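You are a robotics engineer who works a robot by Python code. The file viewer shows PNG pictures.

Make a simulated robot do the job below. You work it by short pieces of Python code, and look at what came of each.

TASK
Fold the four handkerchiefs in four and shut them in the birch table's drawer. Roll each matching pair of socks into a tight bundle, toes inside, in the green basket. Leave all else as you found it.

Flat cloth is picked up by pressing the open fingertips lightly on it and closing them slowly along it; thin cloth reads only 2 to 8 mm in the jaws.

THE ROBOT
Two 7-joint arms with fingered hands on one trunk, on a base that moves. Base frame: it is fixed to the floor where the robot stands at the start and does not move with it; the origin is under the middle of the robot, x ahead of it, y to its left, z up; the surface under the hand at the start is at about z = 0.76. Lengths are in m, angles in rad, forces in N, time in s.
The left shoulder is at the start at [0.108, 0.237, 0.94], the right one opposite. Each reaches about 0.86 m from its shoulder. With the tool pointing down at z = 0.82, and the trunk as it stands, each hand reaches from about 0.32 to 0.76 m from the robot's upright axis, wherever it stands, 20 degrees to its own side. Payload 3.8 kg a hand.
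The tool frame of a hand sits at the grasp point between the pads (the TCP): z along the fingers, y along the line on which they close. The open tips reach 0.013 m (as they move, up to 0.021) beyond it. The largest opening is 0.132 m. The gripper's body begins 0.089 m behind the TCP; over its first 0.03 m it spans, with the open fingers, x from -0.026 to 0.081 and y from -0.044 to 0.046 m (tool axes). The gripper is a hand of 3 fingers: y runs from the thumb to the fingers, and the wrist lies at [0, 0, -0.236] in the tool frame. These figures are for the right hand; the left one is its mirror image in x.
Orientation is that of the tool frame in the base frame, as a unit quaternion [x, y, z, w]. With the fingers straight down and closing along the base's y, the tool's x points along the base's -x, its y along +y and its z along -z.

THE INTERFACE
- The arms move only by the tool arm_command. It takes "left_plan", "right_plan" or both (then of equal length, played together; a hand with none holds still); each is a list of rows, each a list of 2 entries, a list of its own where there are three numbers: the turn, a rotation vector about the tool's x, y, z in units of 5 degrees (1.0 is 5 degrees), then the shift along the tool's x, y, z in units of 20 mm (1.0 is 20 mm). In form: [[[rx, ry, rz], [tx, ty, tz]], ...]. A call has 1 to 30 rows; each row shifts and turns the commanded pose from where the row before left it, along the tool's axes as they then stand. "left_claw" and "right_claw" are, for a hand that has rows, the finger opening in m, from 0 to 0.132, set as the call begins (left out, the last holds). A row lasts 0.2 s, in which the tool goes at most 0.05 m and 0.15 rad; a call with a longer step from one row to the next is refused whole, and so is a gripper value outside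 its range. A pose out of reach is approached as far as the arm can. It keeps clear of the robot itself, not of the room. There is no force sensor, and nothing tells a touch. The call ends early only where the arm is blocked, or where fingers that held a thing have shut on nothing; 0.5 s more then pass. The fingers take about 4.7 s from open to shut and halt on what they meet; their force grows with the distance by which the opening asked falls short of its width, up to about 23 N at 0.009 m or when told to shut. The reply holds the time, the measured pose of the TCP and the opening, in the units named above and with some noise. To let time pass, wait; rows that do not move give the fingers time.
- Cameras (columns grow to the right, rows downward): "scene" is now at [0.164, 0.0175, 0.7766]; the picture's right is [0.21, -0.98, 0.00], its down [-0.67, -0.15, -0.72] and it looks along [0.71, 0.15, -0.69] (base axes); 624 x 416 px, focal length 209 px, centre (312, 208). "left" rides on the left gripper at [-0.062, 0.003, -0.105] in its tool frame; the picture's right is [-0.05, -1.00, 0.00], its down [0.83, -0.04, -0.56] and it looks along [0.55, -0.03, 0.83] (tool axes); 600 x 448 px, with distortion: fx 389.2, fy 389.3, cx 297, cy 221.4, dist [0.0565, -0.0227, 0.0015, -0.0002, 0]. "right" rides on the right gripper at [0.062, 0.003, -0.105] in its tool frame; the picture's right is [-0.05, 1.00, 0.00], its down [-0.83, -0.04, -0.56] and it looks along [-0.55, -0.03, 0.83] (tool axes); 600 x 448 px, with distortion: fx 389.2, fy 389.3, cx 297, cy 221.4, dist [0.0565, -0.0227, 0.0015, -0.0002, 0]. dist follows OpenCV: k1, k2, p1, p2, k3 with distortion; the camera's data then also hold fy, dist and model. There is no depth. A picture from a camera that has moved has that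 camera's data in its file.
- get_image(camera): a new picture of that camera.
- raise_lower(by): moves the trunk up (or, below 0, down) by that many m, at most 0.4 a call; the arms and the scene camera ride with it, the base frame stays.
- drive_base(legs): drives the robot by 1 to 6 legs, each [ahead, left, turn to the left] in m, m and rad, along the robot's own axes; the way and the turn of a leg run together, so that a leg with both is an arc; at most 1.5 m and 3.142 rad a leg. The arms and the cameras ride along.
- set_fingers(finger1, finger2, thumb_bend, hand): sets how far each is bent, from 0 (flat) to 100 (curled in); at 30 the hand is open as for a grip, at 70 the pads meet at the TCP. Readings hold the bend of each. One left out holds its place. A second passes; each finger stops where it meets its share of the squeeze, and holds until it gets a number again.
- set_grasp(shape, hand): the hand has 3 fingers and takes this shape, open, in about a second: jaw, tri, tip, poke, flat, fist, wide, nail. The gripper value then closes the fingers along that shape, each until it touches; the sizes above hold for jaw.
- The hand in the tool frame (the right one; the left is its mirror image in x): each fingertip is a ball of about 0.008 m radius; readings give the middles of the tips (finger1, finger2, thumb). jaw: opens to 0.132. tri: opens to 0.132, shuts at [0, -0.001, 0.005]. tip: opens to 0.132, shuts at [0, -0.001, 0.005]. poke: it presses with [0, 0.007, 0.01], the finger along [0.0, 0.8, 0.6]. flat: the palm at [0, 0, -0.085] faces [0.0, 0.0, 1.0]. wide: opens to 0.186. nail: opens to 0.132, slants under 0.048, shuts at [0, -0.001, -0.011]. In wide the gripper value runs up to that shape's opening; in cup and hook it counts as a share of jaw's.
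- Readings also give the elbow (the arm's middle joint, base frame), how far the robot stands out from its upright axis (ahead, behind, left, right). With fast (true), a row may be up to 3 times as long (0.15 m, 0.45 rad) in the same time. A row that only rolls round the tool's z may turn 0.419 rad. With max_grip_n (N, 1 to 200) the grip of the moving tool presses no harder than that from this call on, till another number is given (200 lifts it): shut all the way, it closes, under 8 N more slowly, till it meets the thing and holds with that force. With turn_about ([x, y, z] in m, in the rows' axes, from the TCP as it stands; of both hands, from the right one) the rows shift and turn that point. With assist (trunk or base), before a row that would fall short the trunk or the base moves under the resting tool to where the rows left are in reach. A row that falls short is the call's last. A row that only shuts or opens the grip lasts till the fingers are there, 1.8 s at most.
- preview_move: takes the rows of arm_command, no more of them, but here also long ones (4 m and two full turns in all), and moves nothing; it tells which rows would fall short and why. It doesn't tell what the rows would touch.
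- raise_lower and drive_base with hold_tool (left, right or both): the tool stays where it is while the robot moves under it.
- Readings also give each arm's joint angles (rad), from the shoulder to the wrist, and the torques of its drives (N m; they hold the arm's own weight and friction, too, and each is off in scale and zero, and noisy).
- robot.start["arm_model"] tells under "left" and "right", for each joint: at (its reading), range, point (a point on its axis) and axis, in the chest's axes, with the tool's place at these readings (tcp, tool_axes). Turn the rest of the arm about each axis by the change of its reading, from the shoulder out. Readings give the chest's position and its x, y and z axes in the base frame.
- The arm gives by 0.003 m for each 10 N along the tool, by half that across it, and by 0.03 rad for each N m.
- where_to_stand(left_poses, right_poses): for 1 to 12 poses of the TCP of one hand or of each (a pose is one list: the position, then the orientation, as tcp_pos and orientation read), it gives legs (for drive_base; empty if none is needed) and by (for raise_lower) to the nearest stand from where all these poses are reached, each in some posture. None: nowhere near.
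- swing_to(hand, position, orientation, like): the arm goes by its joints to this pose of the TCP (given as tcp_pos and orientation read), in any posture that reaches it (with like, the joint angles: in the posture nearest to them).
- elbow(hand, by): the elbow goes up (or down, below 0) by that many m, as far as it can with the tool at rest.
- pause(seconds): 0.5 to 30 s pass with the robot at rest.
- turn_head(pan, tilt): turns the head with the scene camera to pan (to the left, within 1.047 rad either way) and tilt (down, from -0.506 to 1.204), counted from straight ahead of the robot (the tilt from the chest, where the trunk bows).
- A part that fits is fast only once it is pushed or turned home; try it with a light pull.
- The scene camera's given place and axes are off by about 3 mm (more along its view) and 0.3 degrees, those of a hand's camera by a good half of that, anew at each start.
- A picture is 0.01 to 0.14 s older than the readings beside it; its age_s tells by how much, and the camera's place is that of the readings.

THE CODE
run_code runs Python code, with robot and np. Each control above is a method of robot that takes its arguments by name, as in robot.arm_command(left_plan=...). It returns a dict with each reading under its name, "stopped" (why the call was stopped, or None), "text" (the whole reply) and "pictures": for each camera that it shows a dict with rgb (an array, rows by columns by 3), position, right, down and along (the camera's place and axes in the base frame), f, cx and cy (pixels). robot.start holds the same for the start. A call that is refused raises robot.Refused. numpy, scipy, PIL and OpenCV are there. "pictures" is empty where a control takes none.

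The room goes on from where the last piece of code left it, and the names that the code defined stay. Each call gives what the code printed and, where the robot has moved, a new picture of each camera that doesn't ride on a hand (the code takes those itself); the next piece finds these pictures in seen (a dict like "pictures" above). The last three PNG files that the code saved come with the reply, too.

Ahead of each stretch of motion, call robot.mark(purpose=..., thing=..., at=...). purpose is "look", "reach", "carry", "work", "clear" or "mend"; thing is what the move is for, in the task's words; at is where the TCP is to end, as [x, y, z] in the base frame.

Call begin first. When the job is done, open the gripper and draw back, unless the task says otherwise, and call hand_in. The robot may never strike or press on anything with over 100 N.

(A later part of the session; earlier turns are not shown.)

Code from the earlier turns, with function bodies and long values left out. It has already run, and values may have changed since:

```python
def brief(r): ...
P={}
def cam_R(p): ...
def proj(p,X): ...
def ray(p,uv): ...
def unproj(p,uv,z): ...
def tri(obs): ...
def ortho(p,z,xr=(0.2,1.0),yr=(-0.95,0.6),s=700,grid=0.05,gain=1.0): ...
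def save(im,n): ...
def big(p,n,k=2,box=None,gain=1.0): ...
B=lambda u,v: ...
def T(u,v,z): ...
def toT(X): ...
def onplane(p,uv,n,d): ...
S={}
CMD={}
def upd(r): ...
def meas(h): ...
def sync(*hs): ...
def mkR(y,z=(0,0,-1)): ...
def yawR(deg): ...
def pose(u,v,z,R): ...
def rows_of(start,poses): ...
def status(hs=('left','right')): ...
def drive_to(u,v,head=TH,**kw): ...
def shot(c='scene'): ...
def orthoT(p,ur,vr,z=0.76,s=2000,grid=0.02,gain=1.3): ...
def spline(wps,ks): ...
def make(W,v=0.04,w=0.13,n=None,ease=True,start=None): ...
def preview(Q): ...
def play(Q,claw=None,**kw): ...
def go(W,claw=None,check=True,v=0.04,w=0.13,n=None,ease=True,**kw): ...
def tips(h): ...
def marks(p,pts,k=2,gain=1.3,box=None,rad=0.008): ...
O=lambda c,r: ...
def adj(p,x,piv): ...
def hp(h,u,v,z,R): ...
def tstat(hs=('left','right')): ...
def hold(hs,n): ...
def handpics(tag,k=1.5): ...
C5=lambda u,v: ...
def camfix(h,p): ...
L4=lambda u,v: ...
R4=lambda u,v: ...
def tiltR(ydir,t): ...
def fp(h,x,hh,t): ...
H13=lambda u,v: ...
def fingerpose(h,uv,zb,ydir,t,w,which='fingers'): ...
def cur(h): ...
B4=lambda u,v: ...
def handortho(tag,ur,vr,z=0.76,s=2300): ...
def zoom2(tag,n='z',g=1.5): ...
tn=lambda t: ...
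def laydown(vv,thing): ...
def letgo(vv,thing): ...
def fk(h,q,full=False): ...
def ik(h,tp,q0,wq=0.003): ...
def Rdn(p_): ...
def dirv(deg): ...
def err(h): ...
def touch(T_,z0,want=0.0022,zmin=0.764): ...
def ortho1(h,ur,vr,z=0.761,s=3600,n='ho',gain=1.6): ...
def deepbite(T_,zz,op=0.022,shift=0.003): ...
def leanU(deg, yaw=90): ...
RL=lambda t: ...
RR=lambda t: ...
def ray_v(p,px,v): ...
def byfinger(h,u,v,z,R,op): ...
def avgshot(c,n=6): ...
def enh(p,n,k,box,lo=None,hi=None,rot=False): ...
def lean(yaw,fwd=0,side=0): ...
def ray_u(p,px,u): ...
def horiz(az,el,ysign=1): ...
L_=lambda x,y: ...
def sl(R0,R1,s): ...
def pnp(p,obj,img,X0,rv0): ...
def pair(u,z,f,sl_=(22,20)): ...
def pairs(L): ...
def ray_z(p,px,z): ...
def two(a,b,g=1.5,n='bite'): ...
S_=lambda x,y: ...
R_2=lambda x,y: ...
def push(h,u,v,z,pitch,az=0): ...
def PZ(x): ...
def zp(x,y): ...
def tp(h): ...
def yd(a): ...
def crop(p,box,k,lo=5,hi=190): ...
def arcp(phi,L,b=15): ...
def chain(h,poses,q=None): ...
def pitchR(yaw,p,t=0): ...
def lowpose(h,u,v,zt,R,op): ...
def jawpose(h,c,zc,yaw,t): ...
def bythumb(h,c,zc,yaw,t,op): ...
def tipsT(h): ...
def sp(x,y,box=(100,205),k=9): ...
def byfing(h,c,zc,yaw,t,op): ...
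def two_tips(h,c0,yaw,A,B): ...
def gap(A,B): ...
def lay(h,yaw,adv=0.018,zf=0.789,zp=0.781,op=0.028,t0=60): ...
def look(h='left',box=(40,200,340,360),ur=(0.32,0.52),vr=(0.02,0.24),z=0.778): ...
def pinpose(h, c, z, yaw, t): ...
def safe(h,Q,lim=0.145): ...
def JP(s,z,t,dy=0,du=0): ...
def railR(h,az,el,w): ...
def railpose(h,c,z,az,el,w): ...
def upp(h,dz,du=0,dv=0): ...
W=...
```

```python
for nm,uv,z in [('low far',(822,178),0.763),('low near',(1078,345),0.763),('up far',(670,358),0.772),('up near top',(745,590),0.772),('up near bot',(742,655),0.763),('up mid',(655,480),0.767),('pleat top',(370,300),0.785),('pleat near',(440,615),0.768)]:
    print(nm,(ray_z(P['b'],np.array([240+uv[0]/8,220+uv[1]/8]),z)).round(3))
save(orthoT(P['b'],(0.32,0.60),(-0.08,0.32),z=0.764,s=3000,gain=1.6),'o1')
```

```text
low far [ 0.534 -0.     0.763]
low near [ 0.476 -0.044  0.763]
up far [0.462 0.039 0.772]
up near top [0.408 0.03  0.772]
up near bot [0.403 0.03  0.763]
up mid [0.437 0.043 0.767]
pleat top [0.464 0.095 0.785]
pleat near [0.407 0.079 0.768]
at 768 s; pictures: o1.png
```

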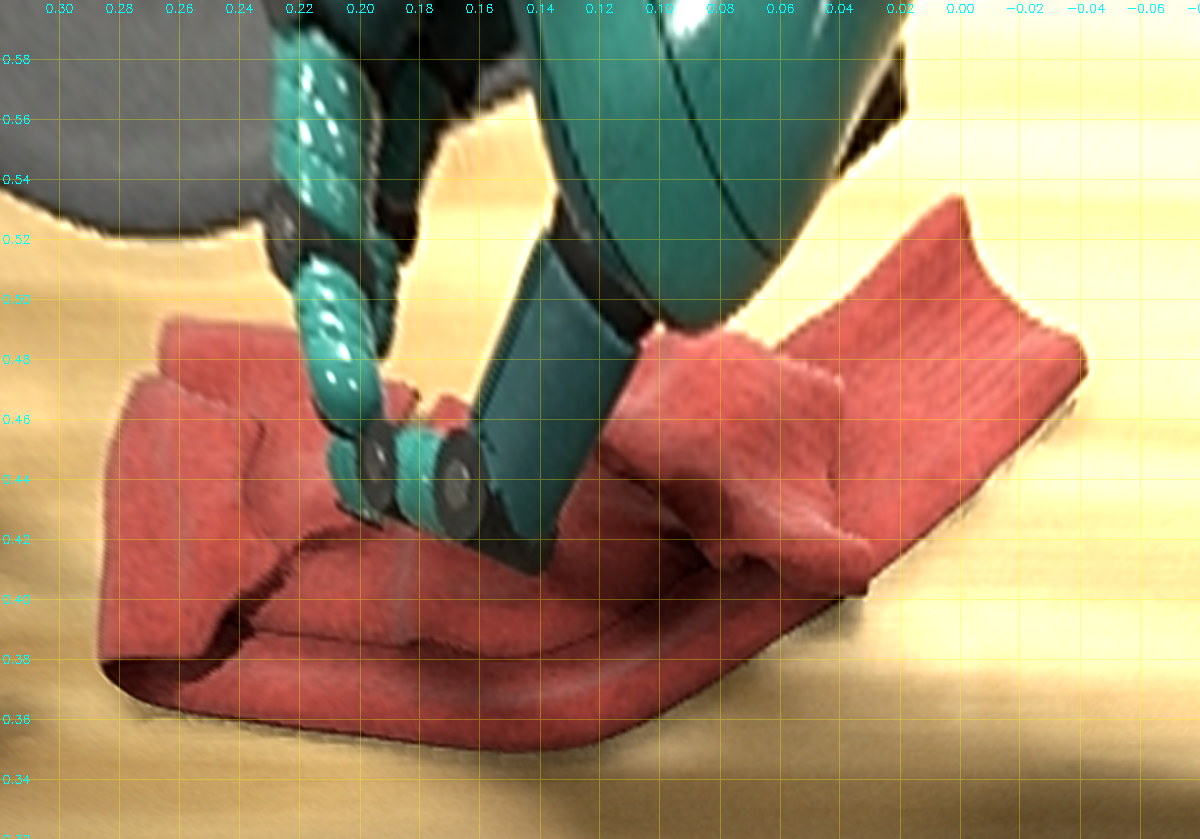

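```python
robot.mark(purpose='mend',thing='red socks',at=list(T(0.482,0.006,0.775)))
WR=0.043;WL=0.057
def Lp(u,v,z,az=-90,el=-38): return railpose('left',(u,v),z,az,el,WL)
def Rp(u,v,z,az=90,el=-35): return railpose('right',(u,v),z,az,el,WR)
W={'left':[Lp(0.41,0.285,0.797),Lp(0.41,0.272,0.787),Lp(0.41,0.27,0.774)],
   'right':[Rp(0.425,0.11,0.812,97,-40),Rp(0.436,0.066,0.798,105,-45),Rp(0.438,0.06,0.779,105,-45)]}
r=go(W,v=0.025,w=0.11)
print(tipsT('left'),tipsT('right'))
def see(box=(40,200,400,360),sc=4,L=True,R=True):
    if L: P['a']=avgshot('left',2);big(P['a'],'ll',1.3,gain=1.4)
    if R: P['a2']=avgshot('right',2);big(P['a2'],'rr',1.3,gain=1.4)
    P['b']=avgshot('scene',3);enh(P['b'],'z_now',sc,box,lo=5,hi=150)
see(L=False)
```

```text
[[0.4332 0.255  0.7912]
 [0.4392 0.2701 0.773 ]
 [0.381  0.2709 0.7735]] [[0.4182 0.0268 0.8199]
 [0.4569 0.0653 0.7783]
 [0.415  0.0531 0.7791]]
at 770 s; pictures: scene, rr.png, z_now.png
```

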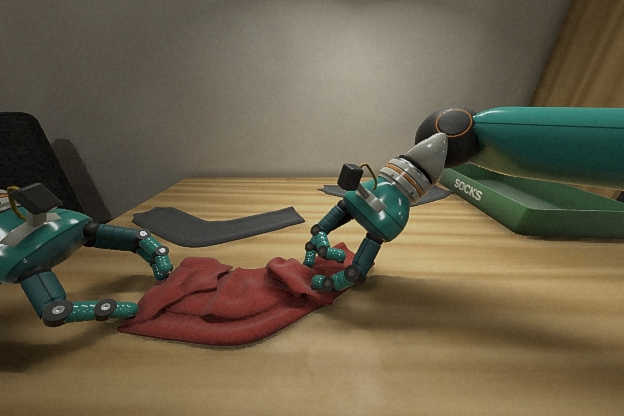

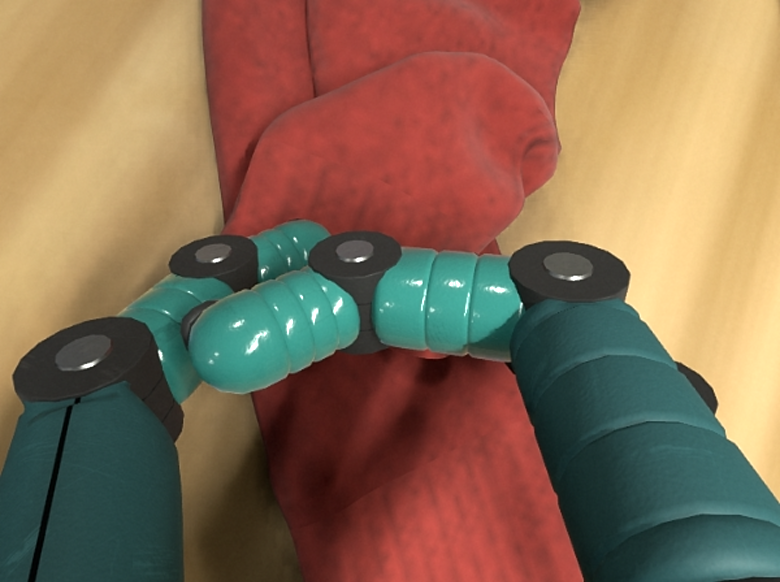

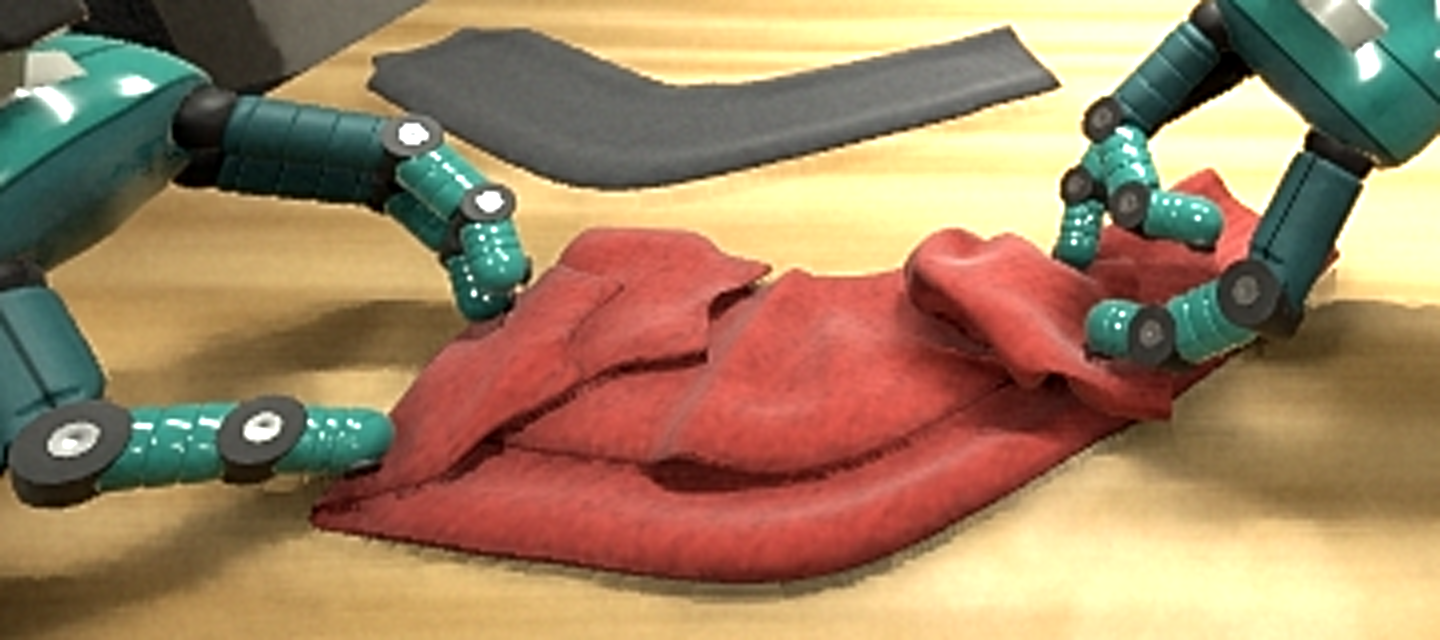

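```python
r=go({'right':[Rp(0.455,0.037,0.776,107,-45),Rp(0.479,0.006,0.775,110,-45)]},v=0.012)
print(tipsT('right'))
see(L=False)
```

```text
[[ 0.4623 -0.0287  0.8161]
 [ 0.4974  0.0132  0.7746]
 [ 0.4568 -0.0026  0.7754]]
at 772 s; pictures: scene, rr.png, z_now.png
```

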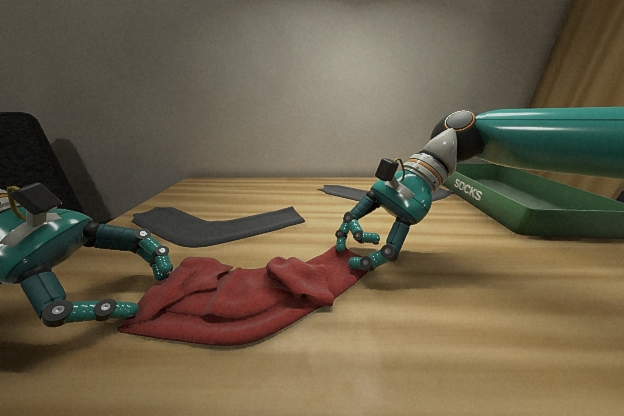

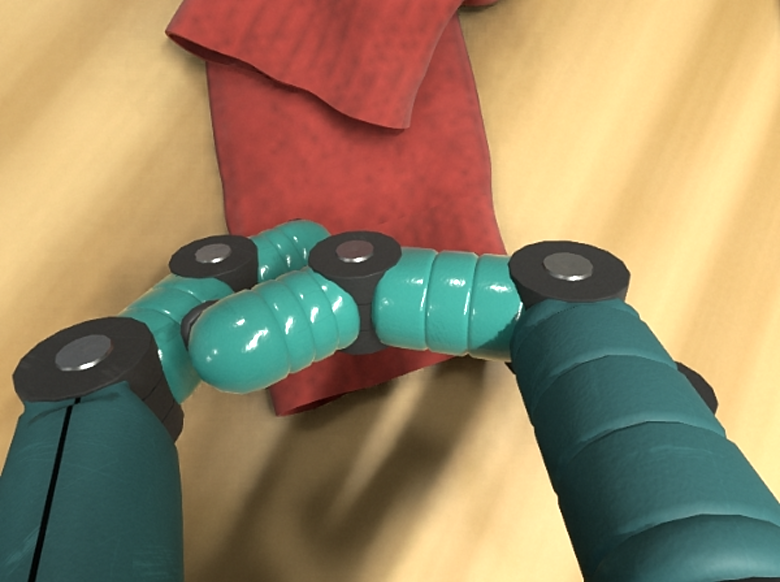

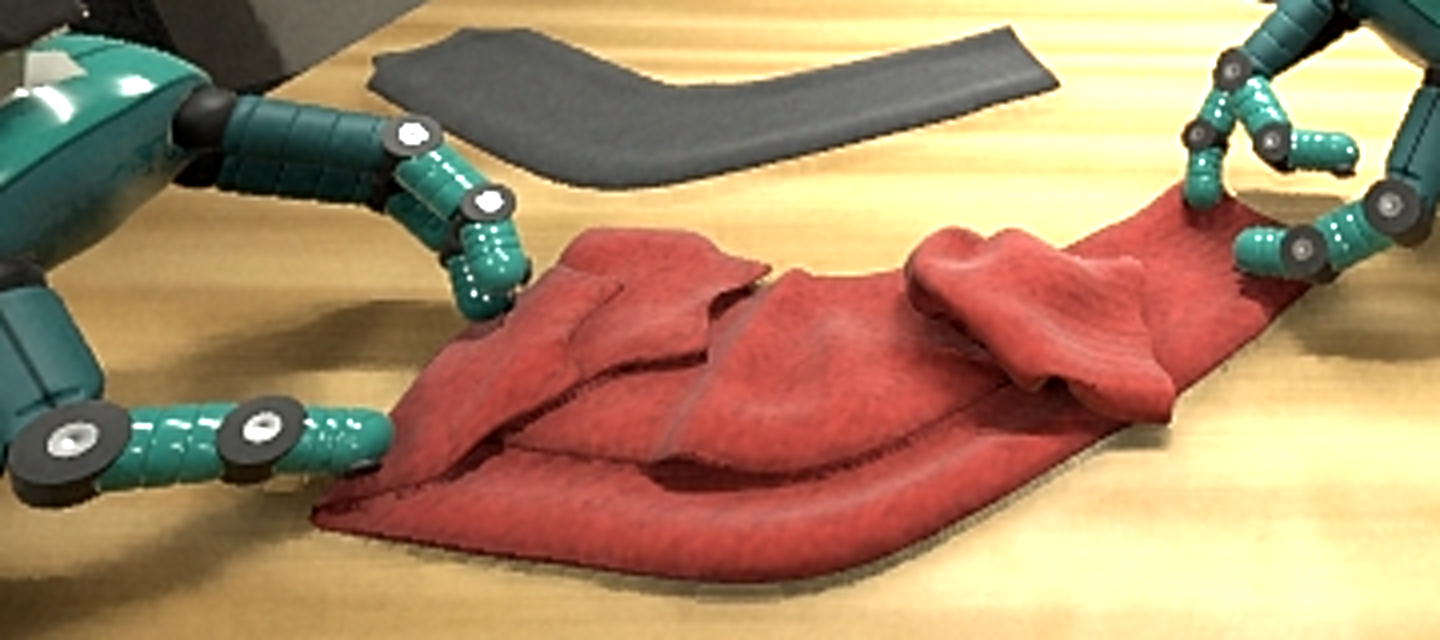

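```python
print(err('left'),err('right'))
r=go({'right':[Rp(0.462,0.025,0.79,105,-45),Rp(0.436,0.053,0.79,100,-45),Rp(0.434,0.054,0.772,100,-45)]},v=0.022)
print(tipsT('right'),err('right'),S['right_fingertips'],S['right_joint torques'])
see(L=False)
```

```text
[ 9.88154612e-05 -3.04696986e-04 -4.97123160e-04] [-0.00104428 -0.00142059  0.00023152]
[[0.4115 0.0235 0.8132]
 [0.4534 0.0584 0.7715]
 [0.4107 0.0498 0.7723]] [-0.00129011 -0.00068302  0.00013152] [[0.0113, -0.0221, -0.0428], [-0.0112, 0.0206, 0.006], [0.0004, -0.0214, 0.0046]] [10.6, 4.58, 5.93, 2.61, 0.33, 0.44, 0.02]
at 774 s; pictures: scene, rr.png, z_now.png
```

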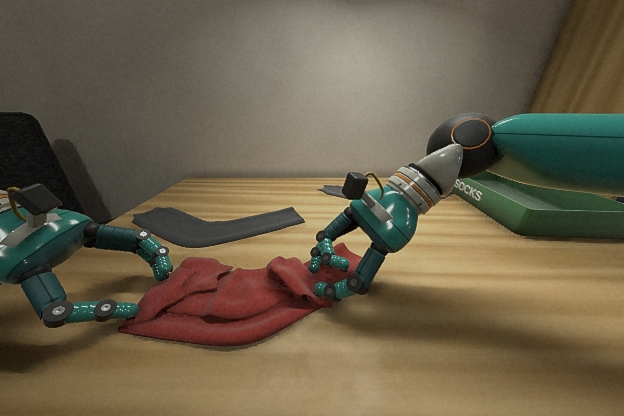

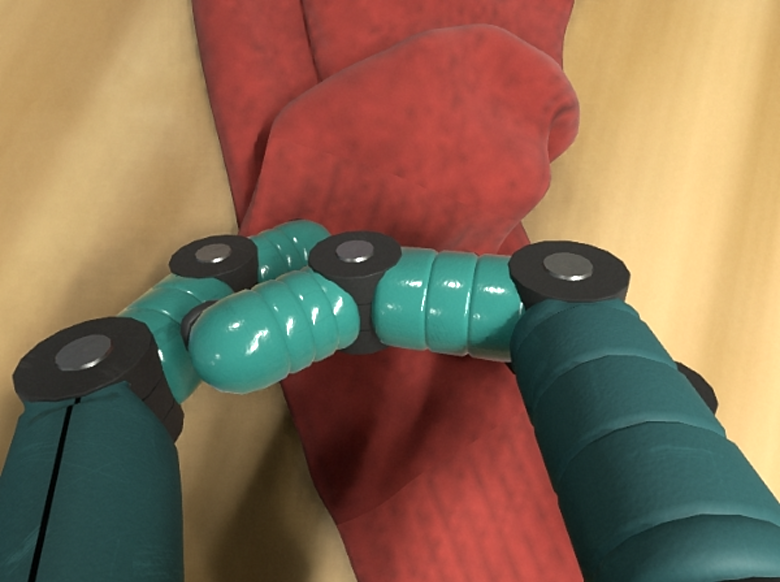

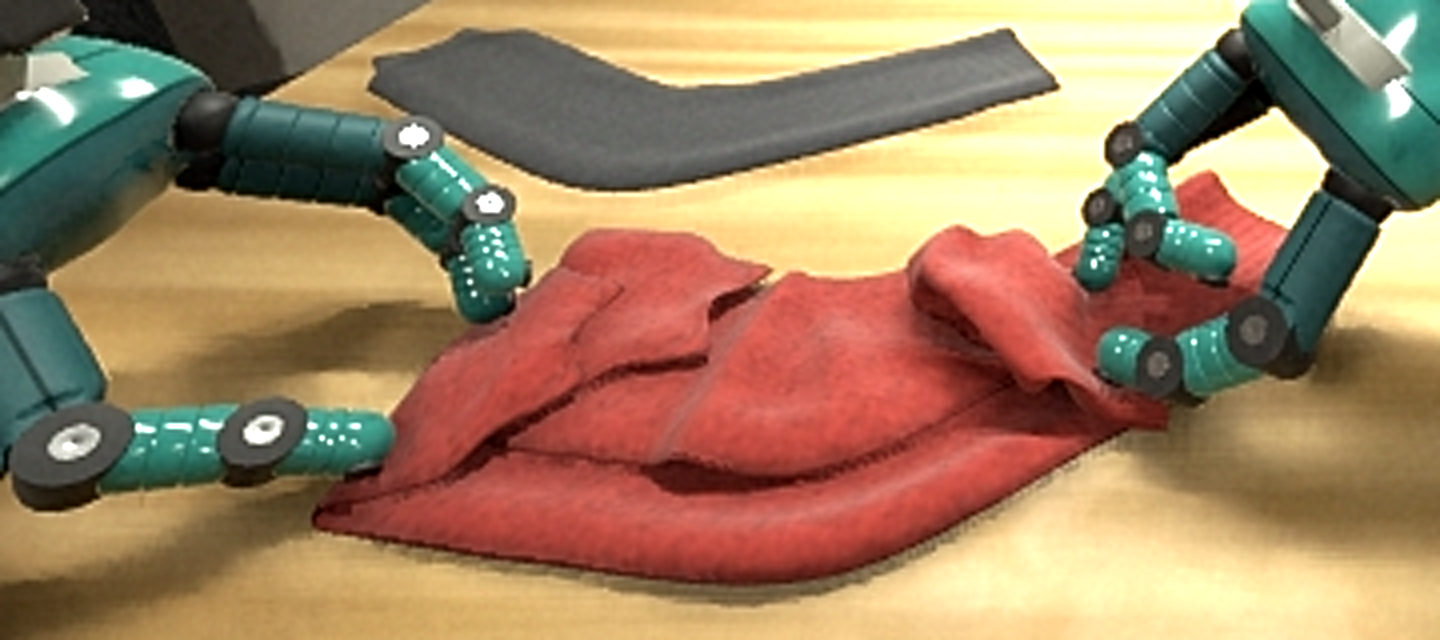

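```python
r=go({'right':[Rp(0.434,0.054,0.7688,100,-45)]},v=0.012)
print(tipsT('right')[1:],err('right'),S['right_joint torques'])
r=go({'right':[Rp(0.452,0.028,0.7688,104,-45)]},v=0.012)
print(tipsT('right')[1:],err('right'),S['right_joint torques'])
see(L=False)
```

```text
[[0.4535 0.0584 0.7689]
 [0.4107 0.05   0.7697]] [-0.00120788 -0.00056796  0.00073152] [10.34, 5.05, 5.61, 2.58, 0.21, 0.29, 0.01]
[[0.4713 0.0338 0.7688]
 [0.4307 0.0222 0.7702]] [-0.0010091  -0.00071958  0.00073152] [11.22, 6.25, 5.74, 2.21, 0.1, 0.07, 0.05]
at 775 s; pictures: scene, rr.png, z_now.png
```

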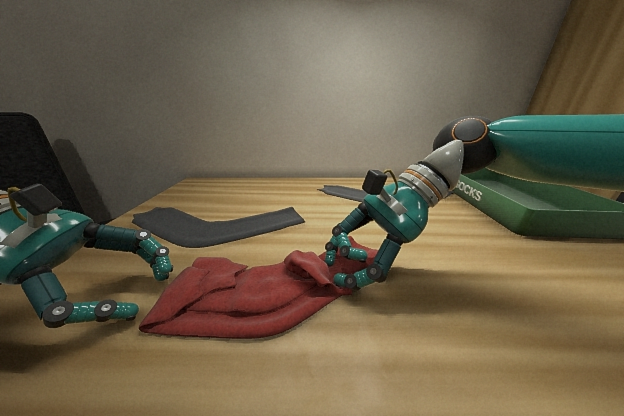

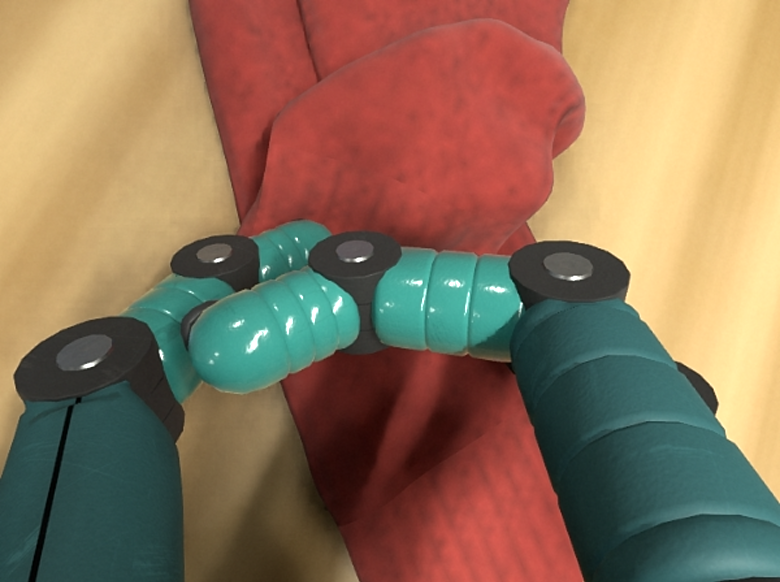

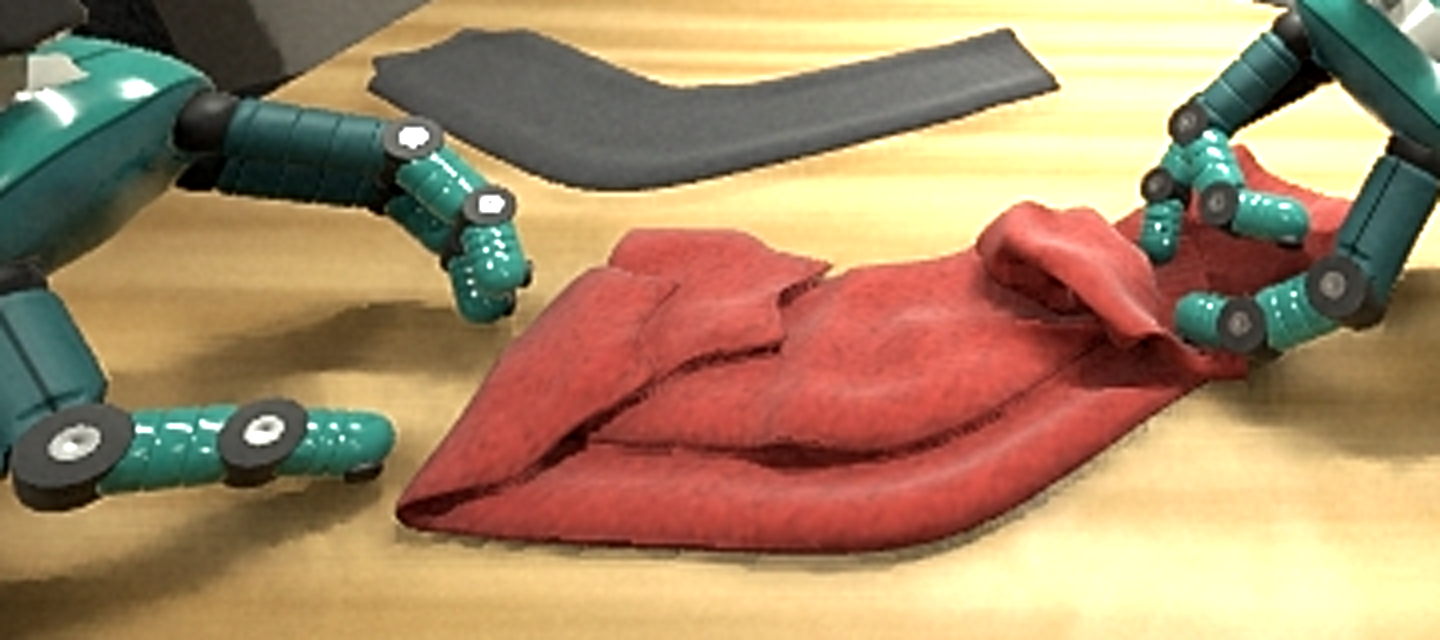

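```python
robot.mark(purpose='mend',thing='red socks',at=list(T(0.455,0.01,0.80)))
W={'left':[Lp(0.415,0.26,0.80),Lp(0.425,0.165,0.805),Lp(0.425,0.135,0.795),Lp(0.425,0.133,0.7695)],
   'right':[Rp(0.453,0.026,0.785,104,-46),jawpose('right',(0.455,0.012),0.802,135,-25),jawpose('right',(0.455,0.01),0.805,110,-12),jawpose('right',(0.455,0.01),0.80,102,-10)]}
Q=make(W,0.03,0.12);print(len(Q['left']),preview(Q)[:100])
play({h:q[:4] for h,q in Q.items()})
play({h:q[4:] for h,q in Q.items()},{'right':0.034})
print(tipsT('left'),err('left'),tipsT('right'))
see(L=False)
ortho1('right',(0.38,0.56),(-0.07,0.11),z=0.768,s=4000,n='hoR',gain=1.5)
```

```text
24 every row is in reach
left fingertips at the last pose, as now bent (base frame): [[0.46, 0.04, 0.78
[[0.447  0.1176 0.7886]
 [0.4531 0.1327 0.7704]
 [0.3956 0.1333 0.7713]] [-0.00087459 -0.00056443  0.00130288] [[ 0.4371  0.0312  0.8034]
 [ 0.4604  0.0361  0.8036]
 [ 0.4587 -0.0153  0.796 ]]
at 781 s; pictures: scene, rr.png, z_now.png, hoR.png
```

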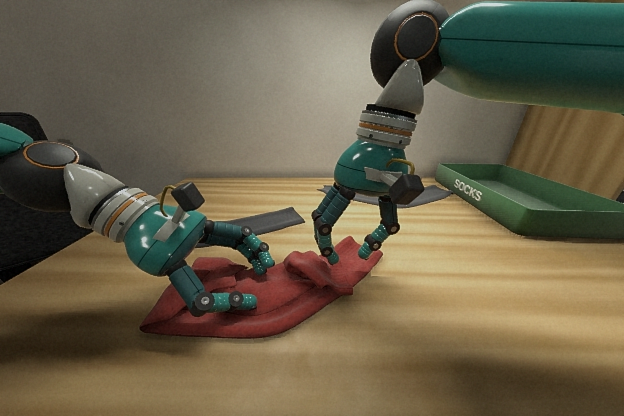

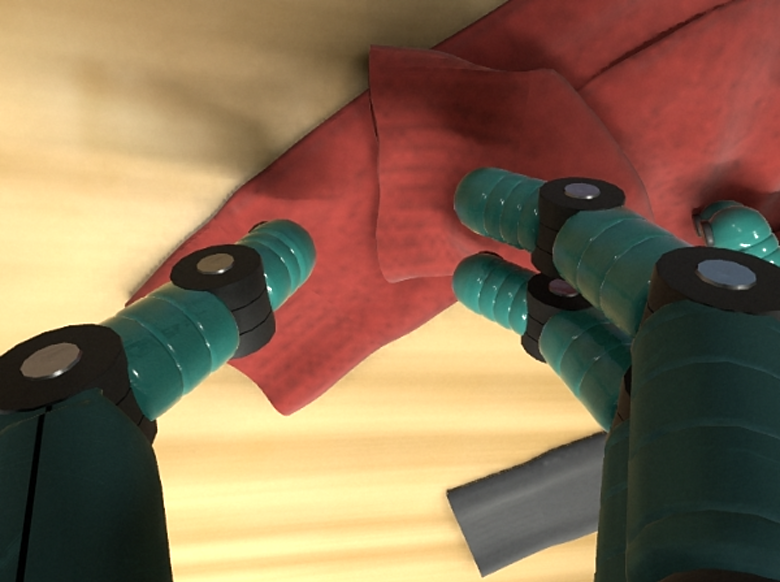

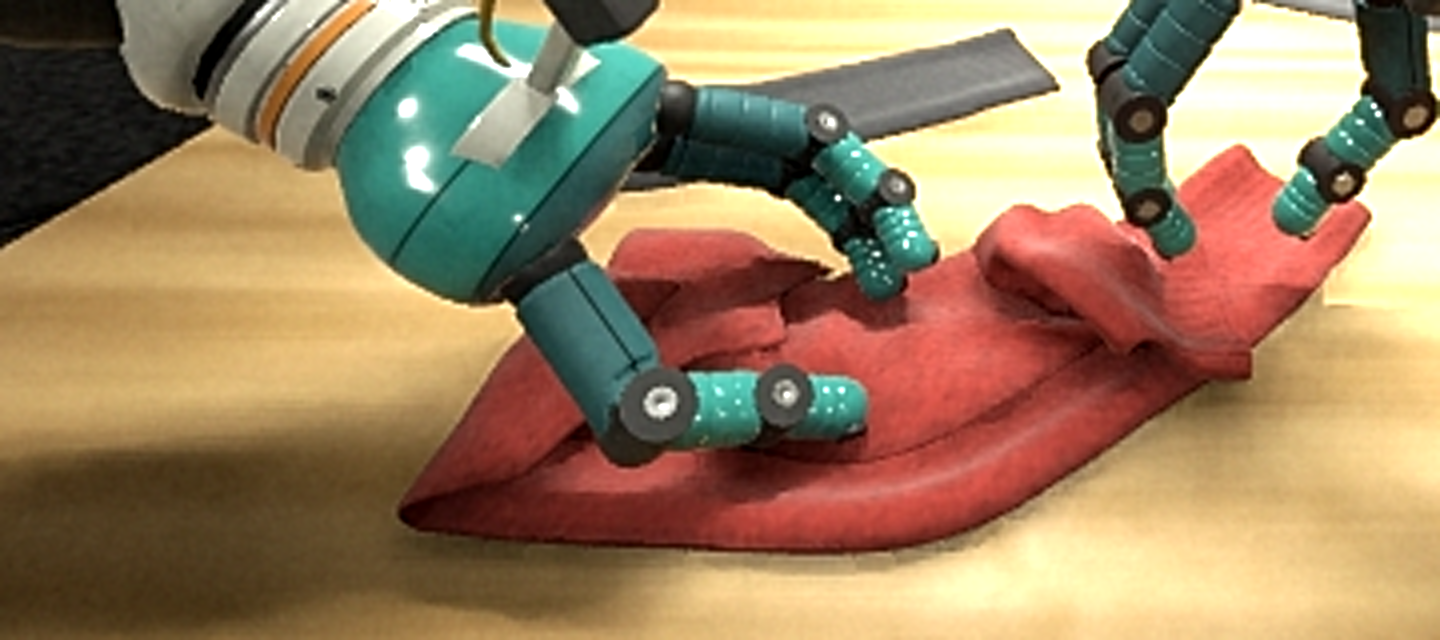

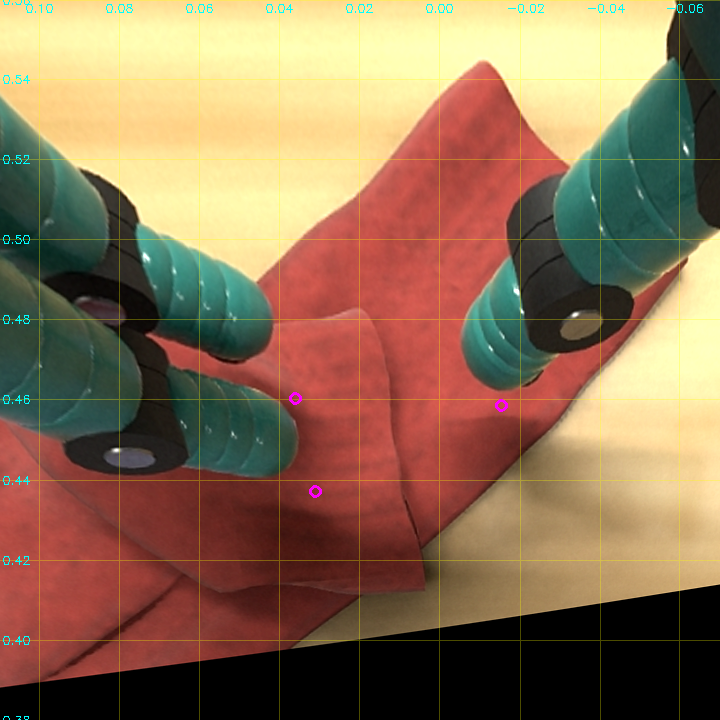

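```python
c0=(0.447,0.037)
r=go({'right':[two_tips('right',c0,102,(-0.052,0.7705),(0,0.7745))]},v=0.012)
print(tipsT('right'),err('right'))
Q=[two_tips('right',c0,102,(-max(0.052-0.0056*(i+0.5),0.019),0.7705+0.0015*min(i,6)/6),(0,0.7745)) for i in range(9)]
r=play({'right':safe('right',Q)},{'right':0.002})
print(tipsT('right'),S['right_fingertips'],S['right_opening'])
see(L=False)
```

```text
[[ 0.4341  0.0323  0.7739]
 [ 0.4574  0.0373  0.774 ]
 [ 0.4559 -0.0146  0.7711]] [-1.34558237e-03 -1.59071201e-03  7.49065658e-05]
[[0.4362 0.0286 0.7722]
 [0.4591 0.0344 0.7743]
 [0.4487 0.0243 0.7736]] [[0.0114, 0.0036, 0.0062], [-0.0122, 0.0047, 0.0044], [0.0001, -0.003, 0.0041]] 0.0
at 785 s; pictures: scene, rr.png, z_now.png
```

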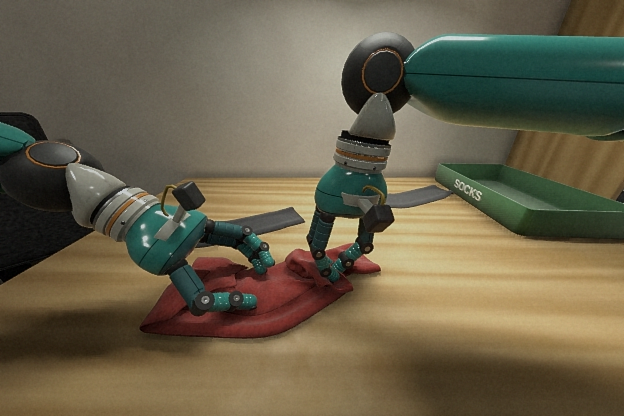

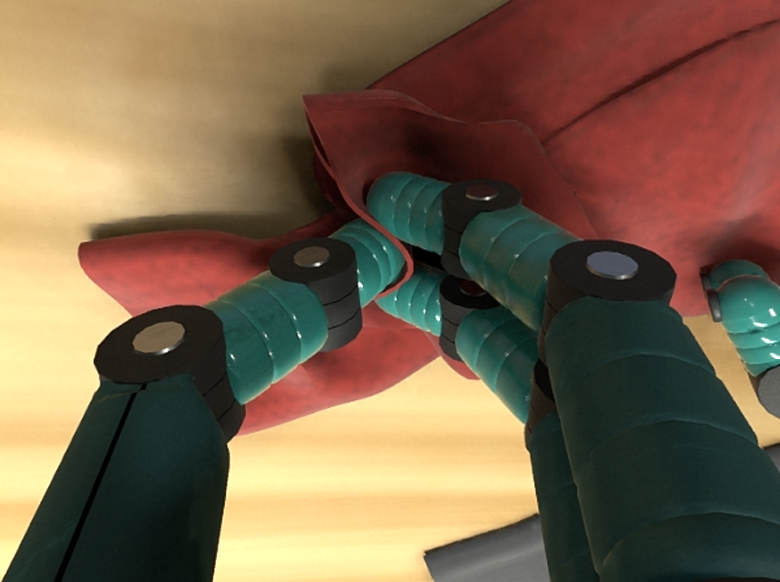

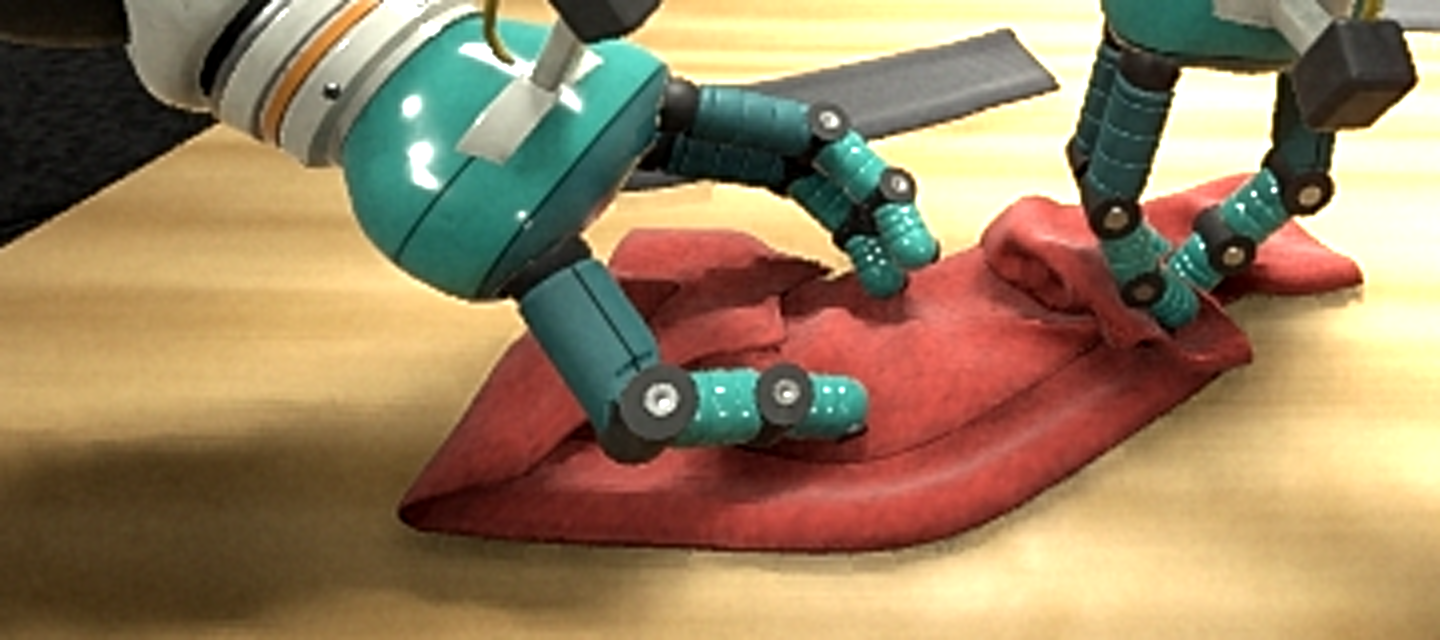

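```python
r=go({'right':[jawpose('right',(0.45,0.026),0.792,103,-12),jawpose('right',(0.462,-0.01),0.805,108,-30)]},v=0.015)
print(tipsT('right'),S['right_fingertips'],err('left'))
see(L=False)
save(orthoT(P['b'],(0.32,0.60),(-0.10,0.30),z=0.764,s=3000,gain=1.6),'o1')
```

```text
[[ 0.4488 -0.0122  0.8062]
 [ 0.4711 -0.004   0.8058]
 [ 0.4612 -0.0137  0.8042]] [[0.0114, 0.0026, 0.0049], [-0.0123, 0.0032, 0.0058], [0.0001, -0.003, 0.0041]] [ 0.00044061 -0.00054827  0.00150288]
at 787 s; pictures: scene, rr.png, z_now.png, o1.png
```

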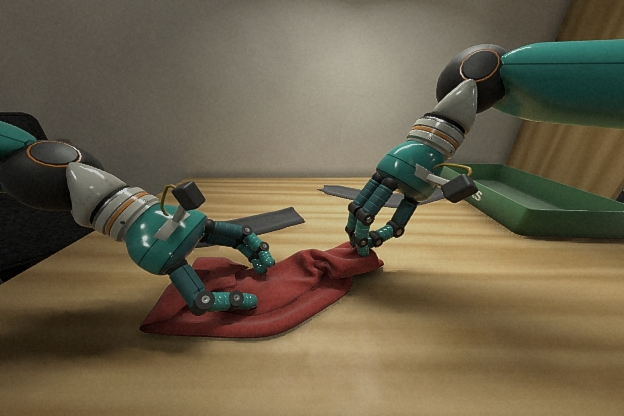

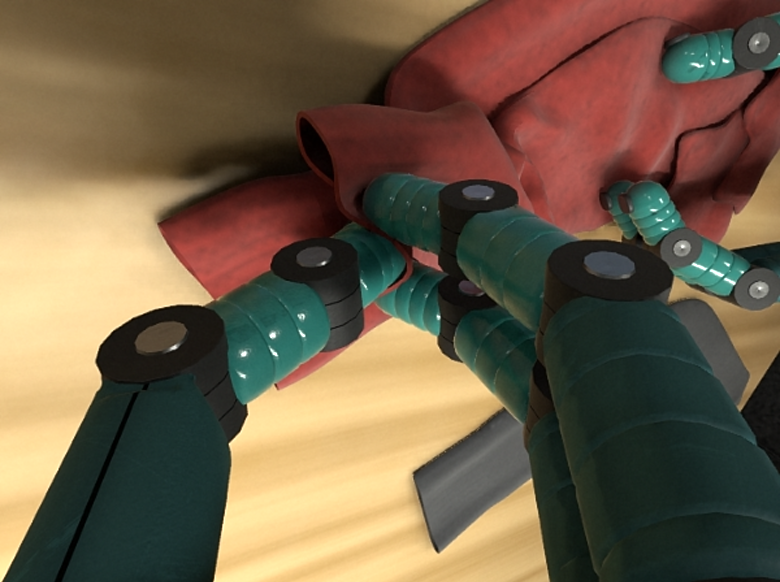

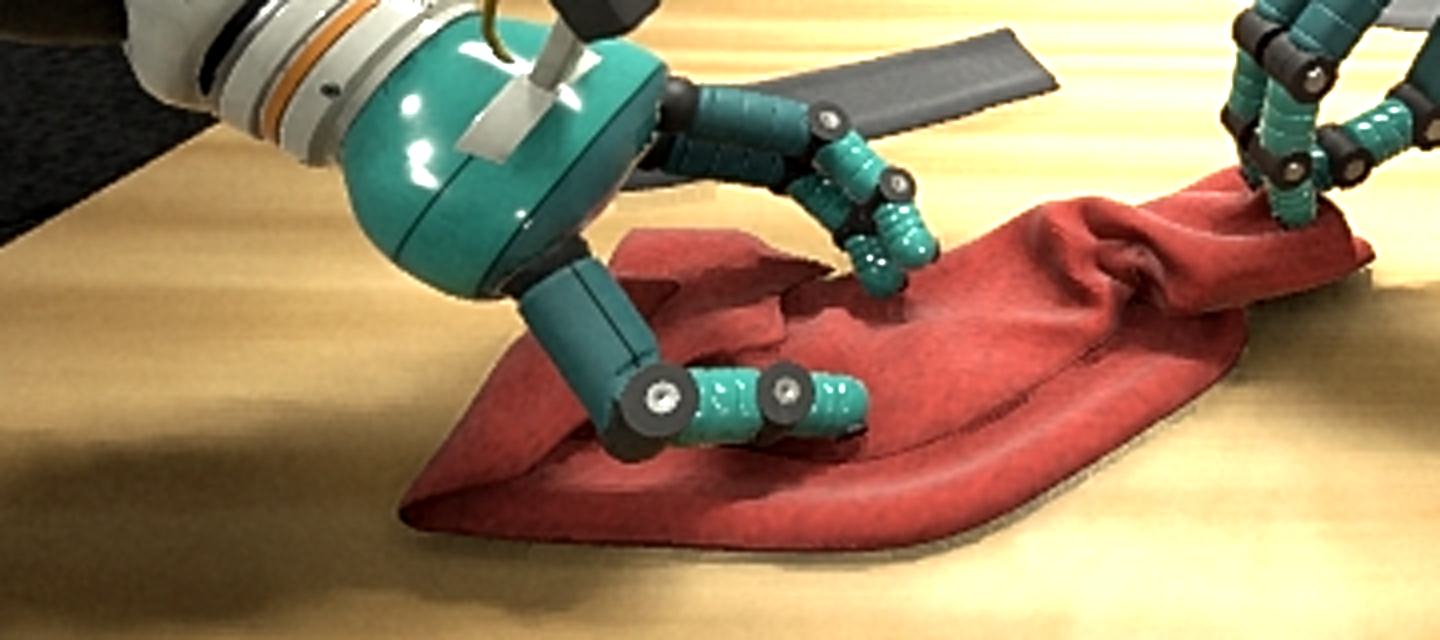

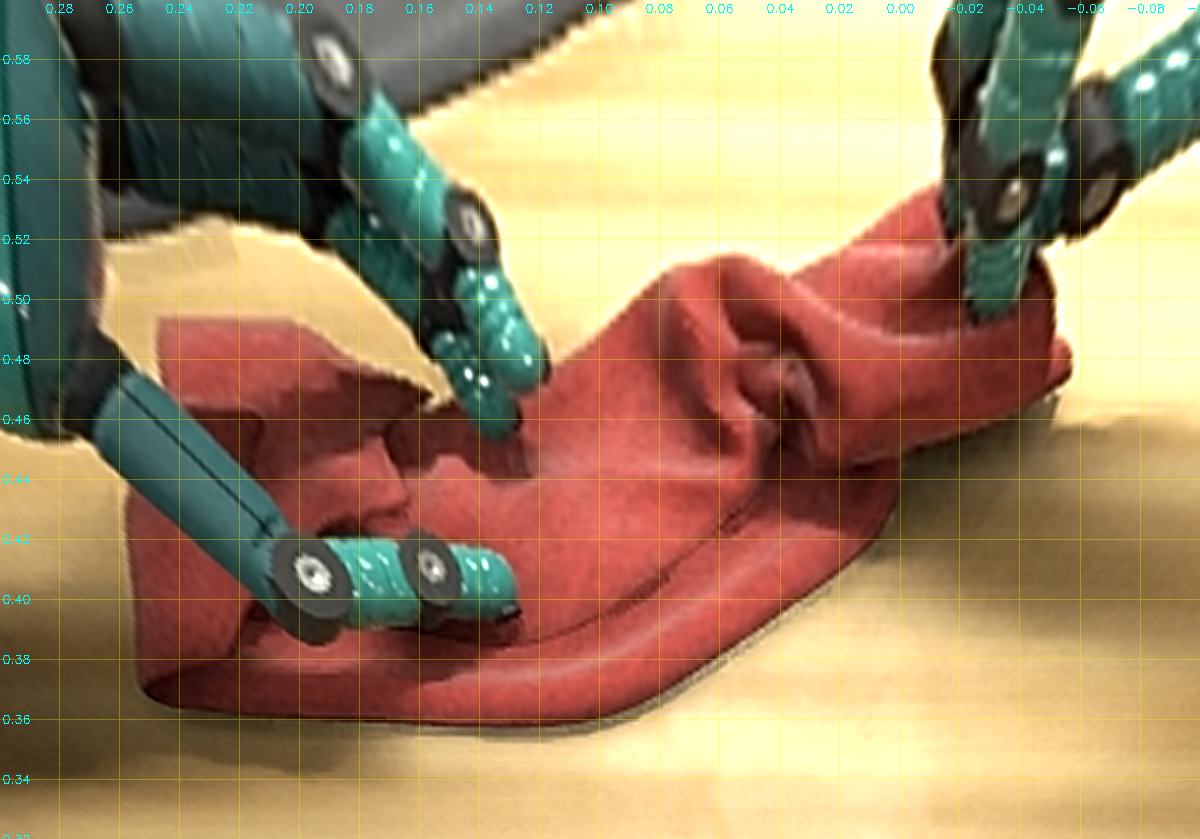

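```python
r=go({'right':[jawpose('right',(0.488,-0.038),0.80,113,-42)]},v=0.012)
print(tipsT('right'),S['right_fingertips'],err('left'))
see(L=False)
save(orthoT(P['b'],(0.32,0.60),(-0.10,0.30),z=0.764,s=3000,gain=1.6),'o1')
```

```text
[[ 0.4756 -0.041   0.8017]
 [ 0.497  -0.0309  0.8014]
 [ 0.4878 -0.041   0.7985]] [[0.0114, 0.0026, 0.0049], [-0.0123, 0.0032, 0.0058], [0.0001, -0.003, 0.0041]] [ 0.00045702 -0.00064692  0.00150288]
at 788 s; pictures: scene, rr.png, z_now.png, o1.png
```

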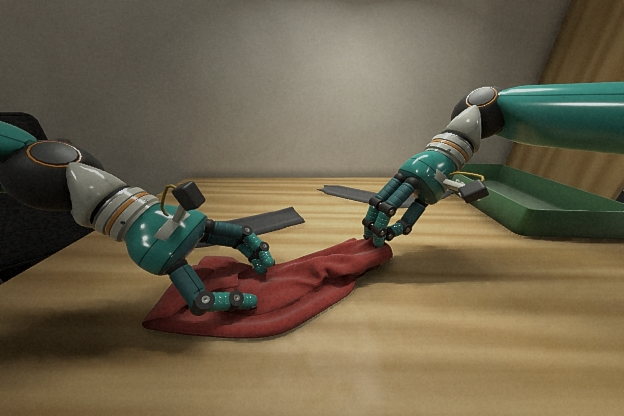

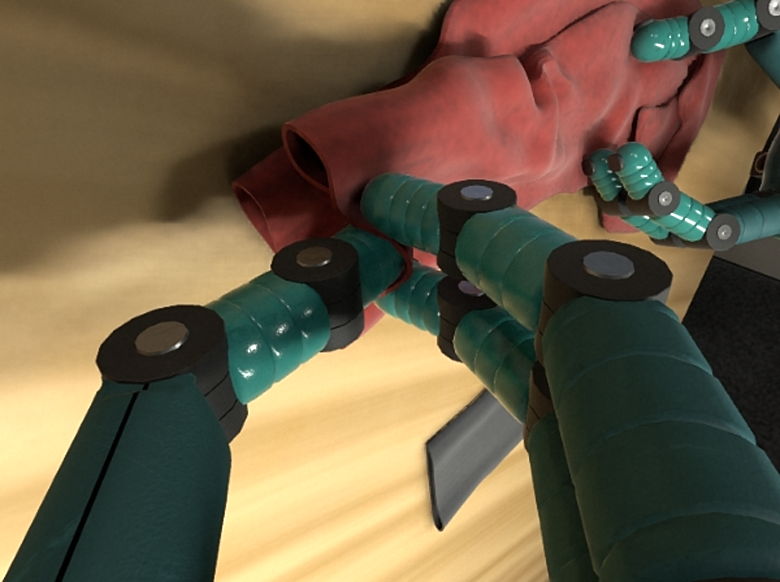

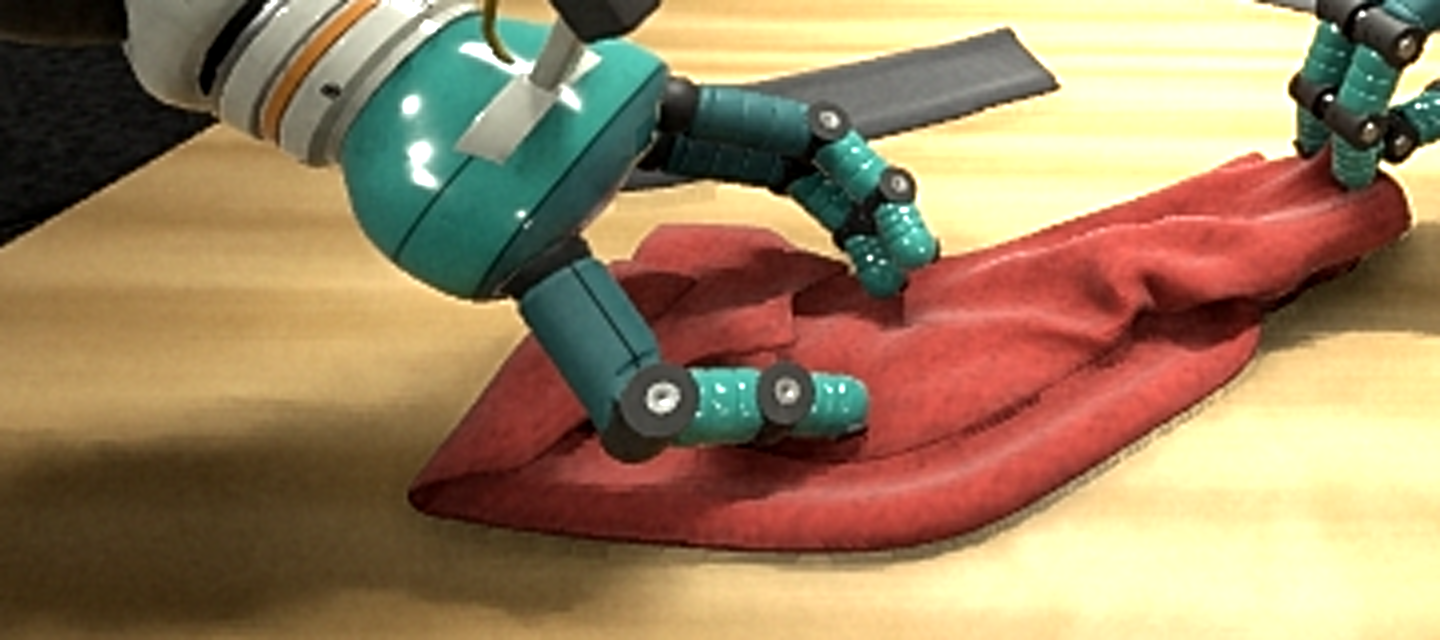

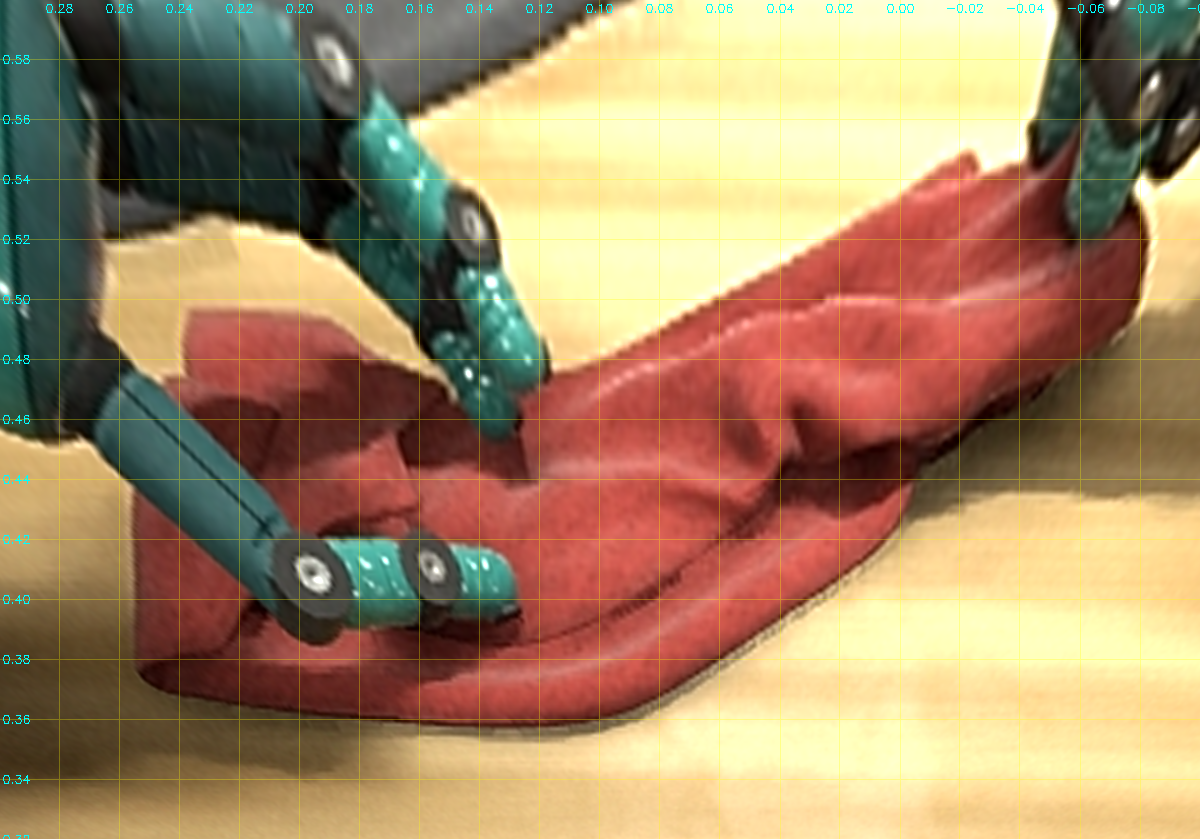

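```python
r=go({'right':[jawpose('right',(0.492,-0.036),0.786,115,-35)]},v=0.012)
robot.mark(purpose='clear',thing='red socks',at=list(T(0.50,-0.06,0.81)))
Q=[jawpose('right',(0.492+0.001*i,-0.036-0.002*i),0.786+0.001*i,115,-35) for i in range(1,6)]+[jawpose('right',(0.501,-0.056),0.797,115,-35),jawpose('right',(0.503,-0.062),0.81,115,-35)]
r=play({'right':Q},{'right':0.024})
print(S['right_fingertips'])
see(L=False)
```

```text
[[0.0122, 0.0213, 0.0053], [-0.0118, 0.0196, 0.0057], [0.0002, -0.0209, 0.0047]]
at 791 s; pictures: scene, rr.png, z_now.png
```

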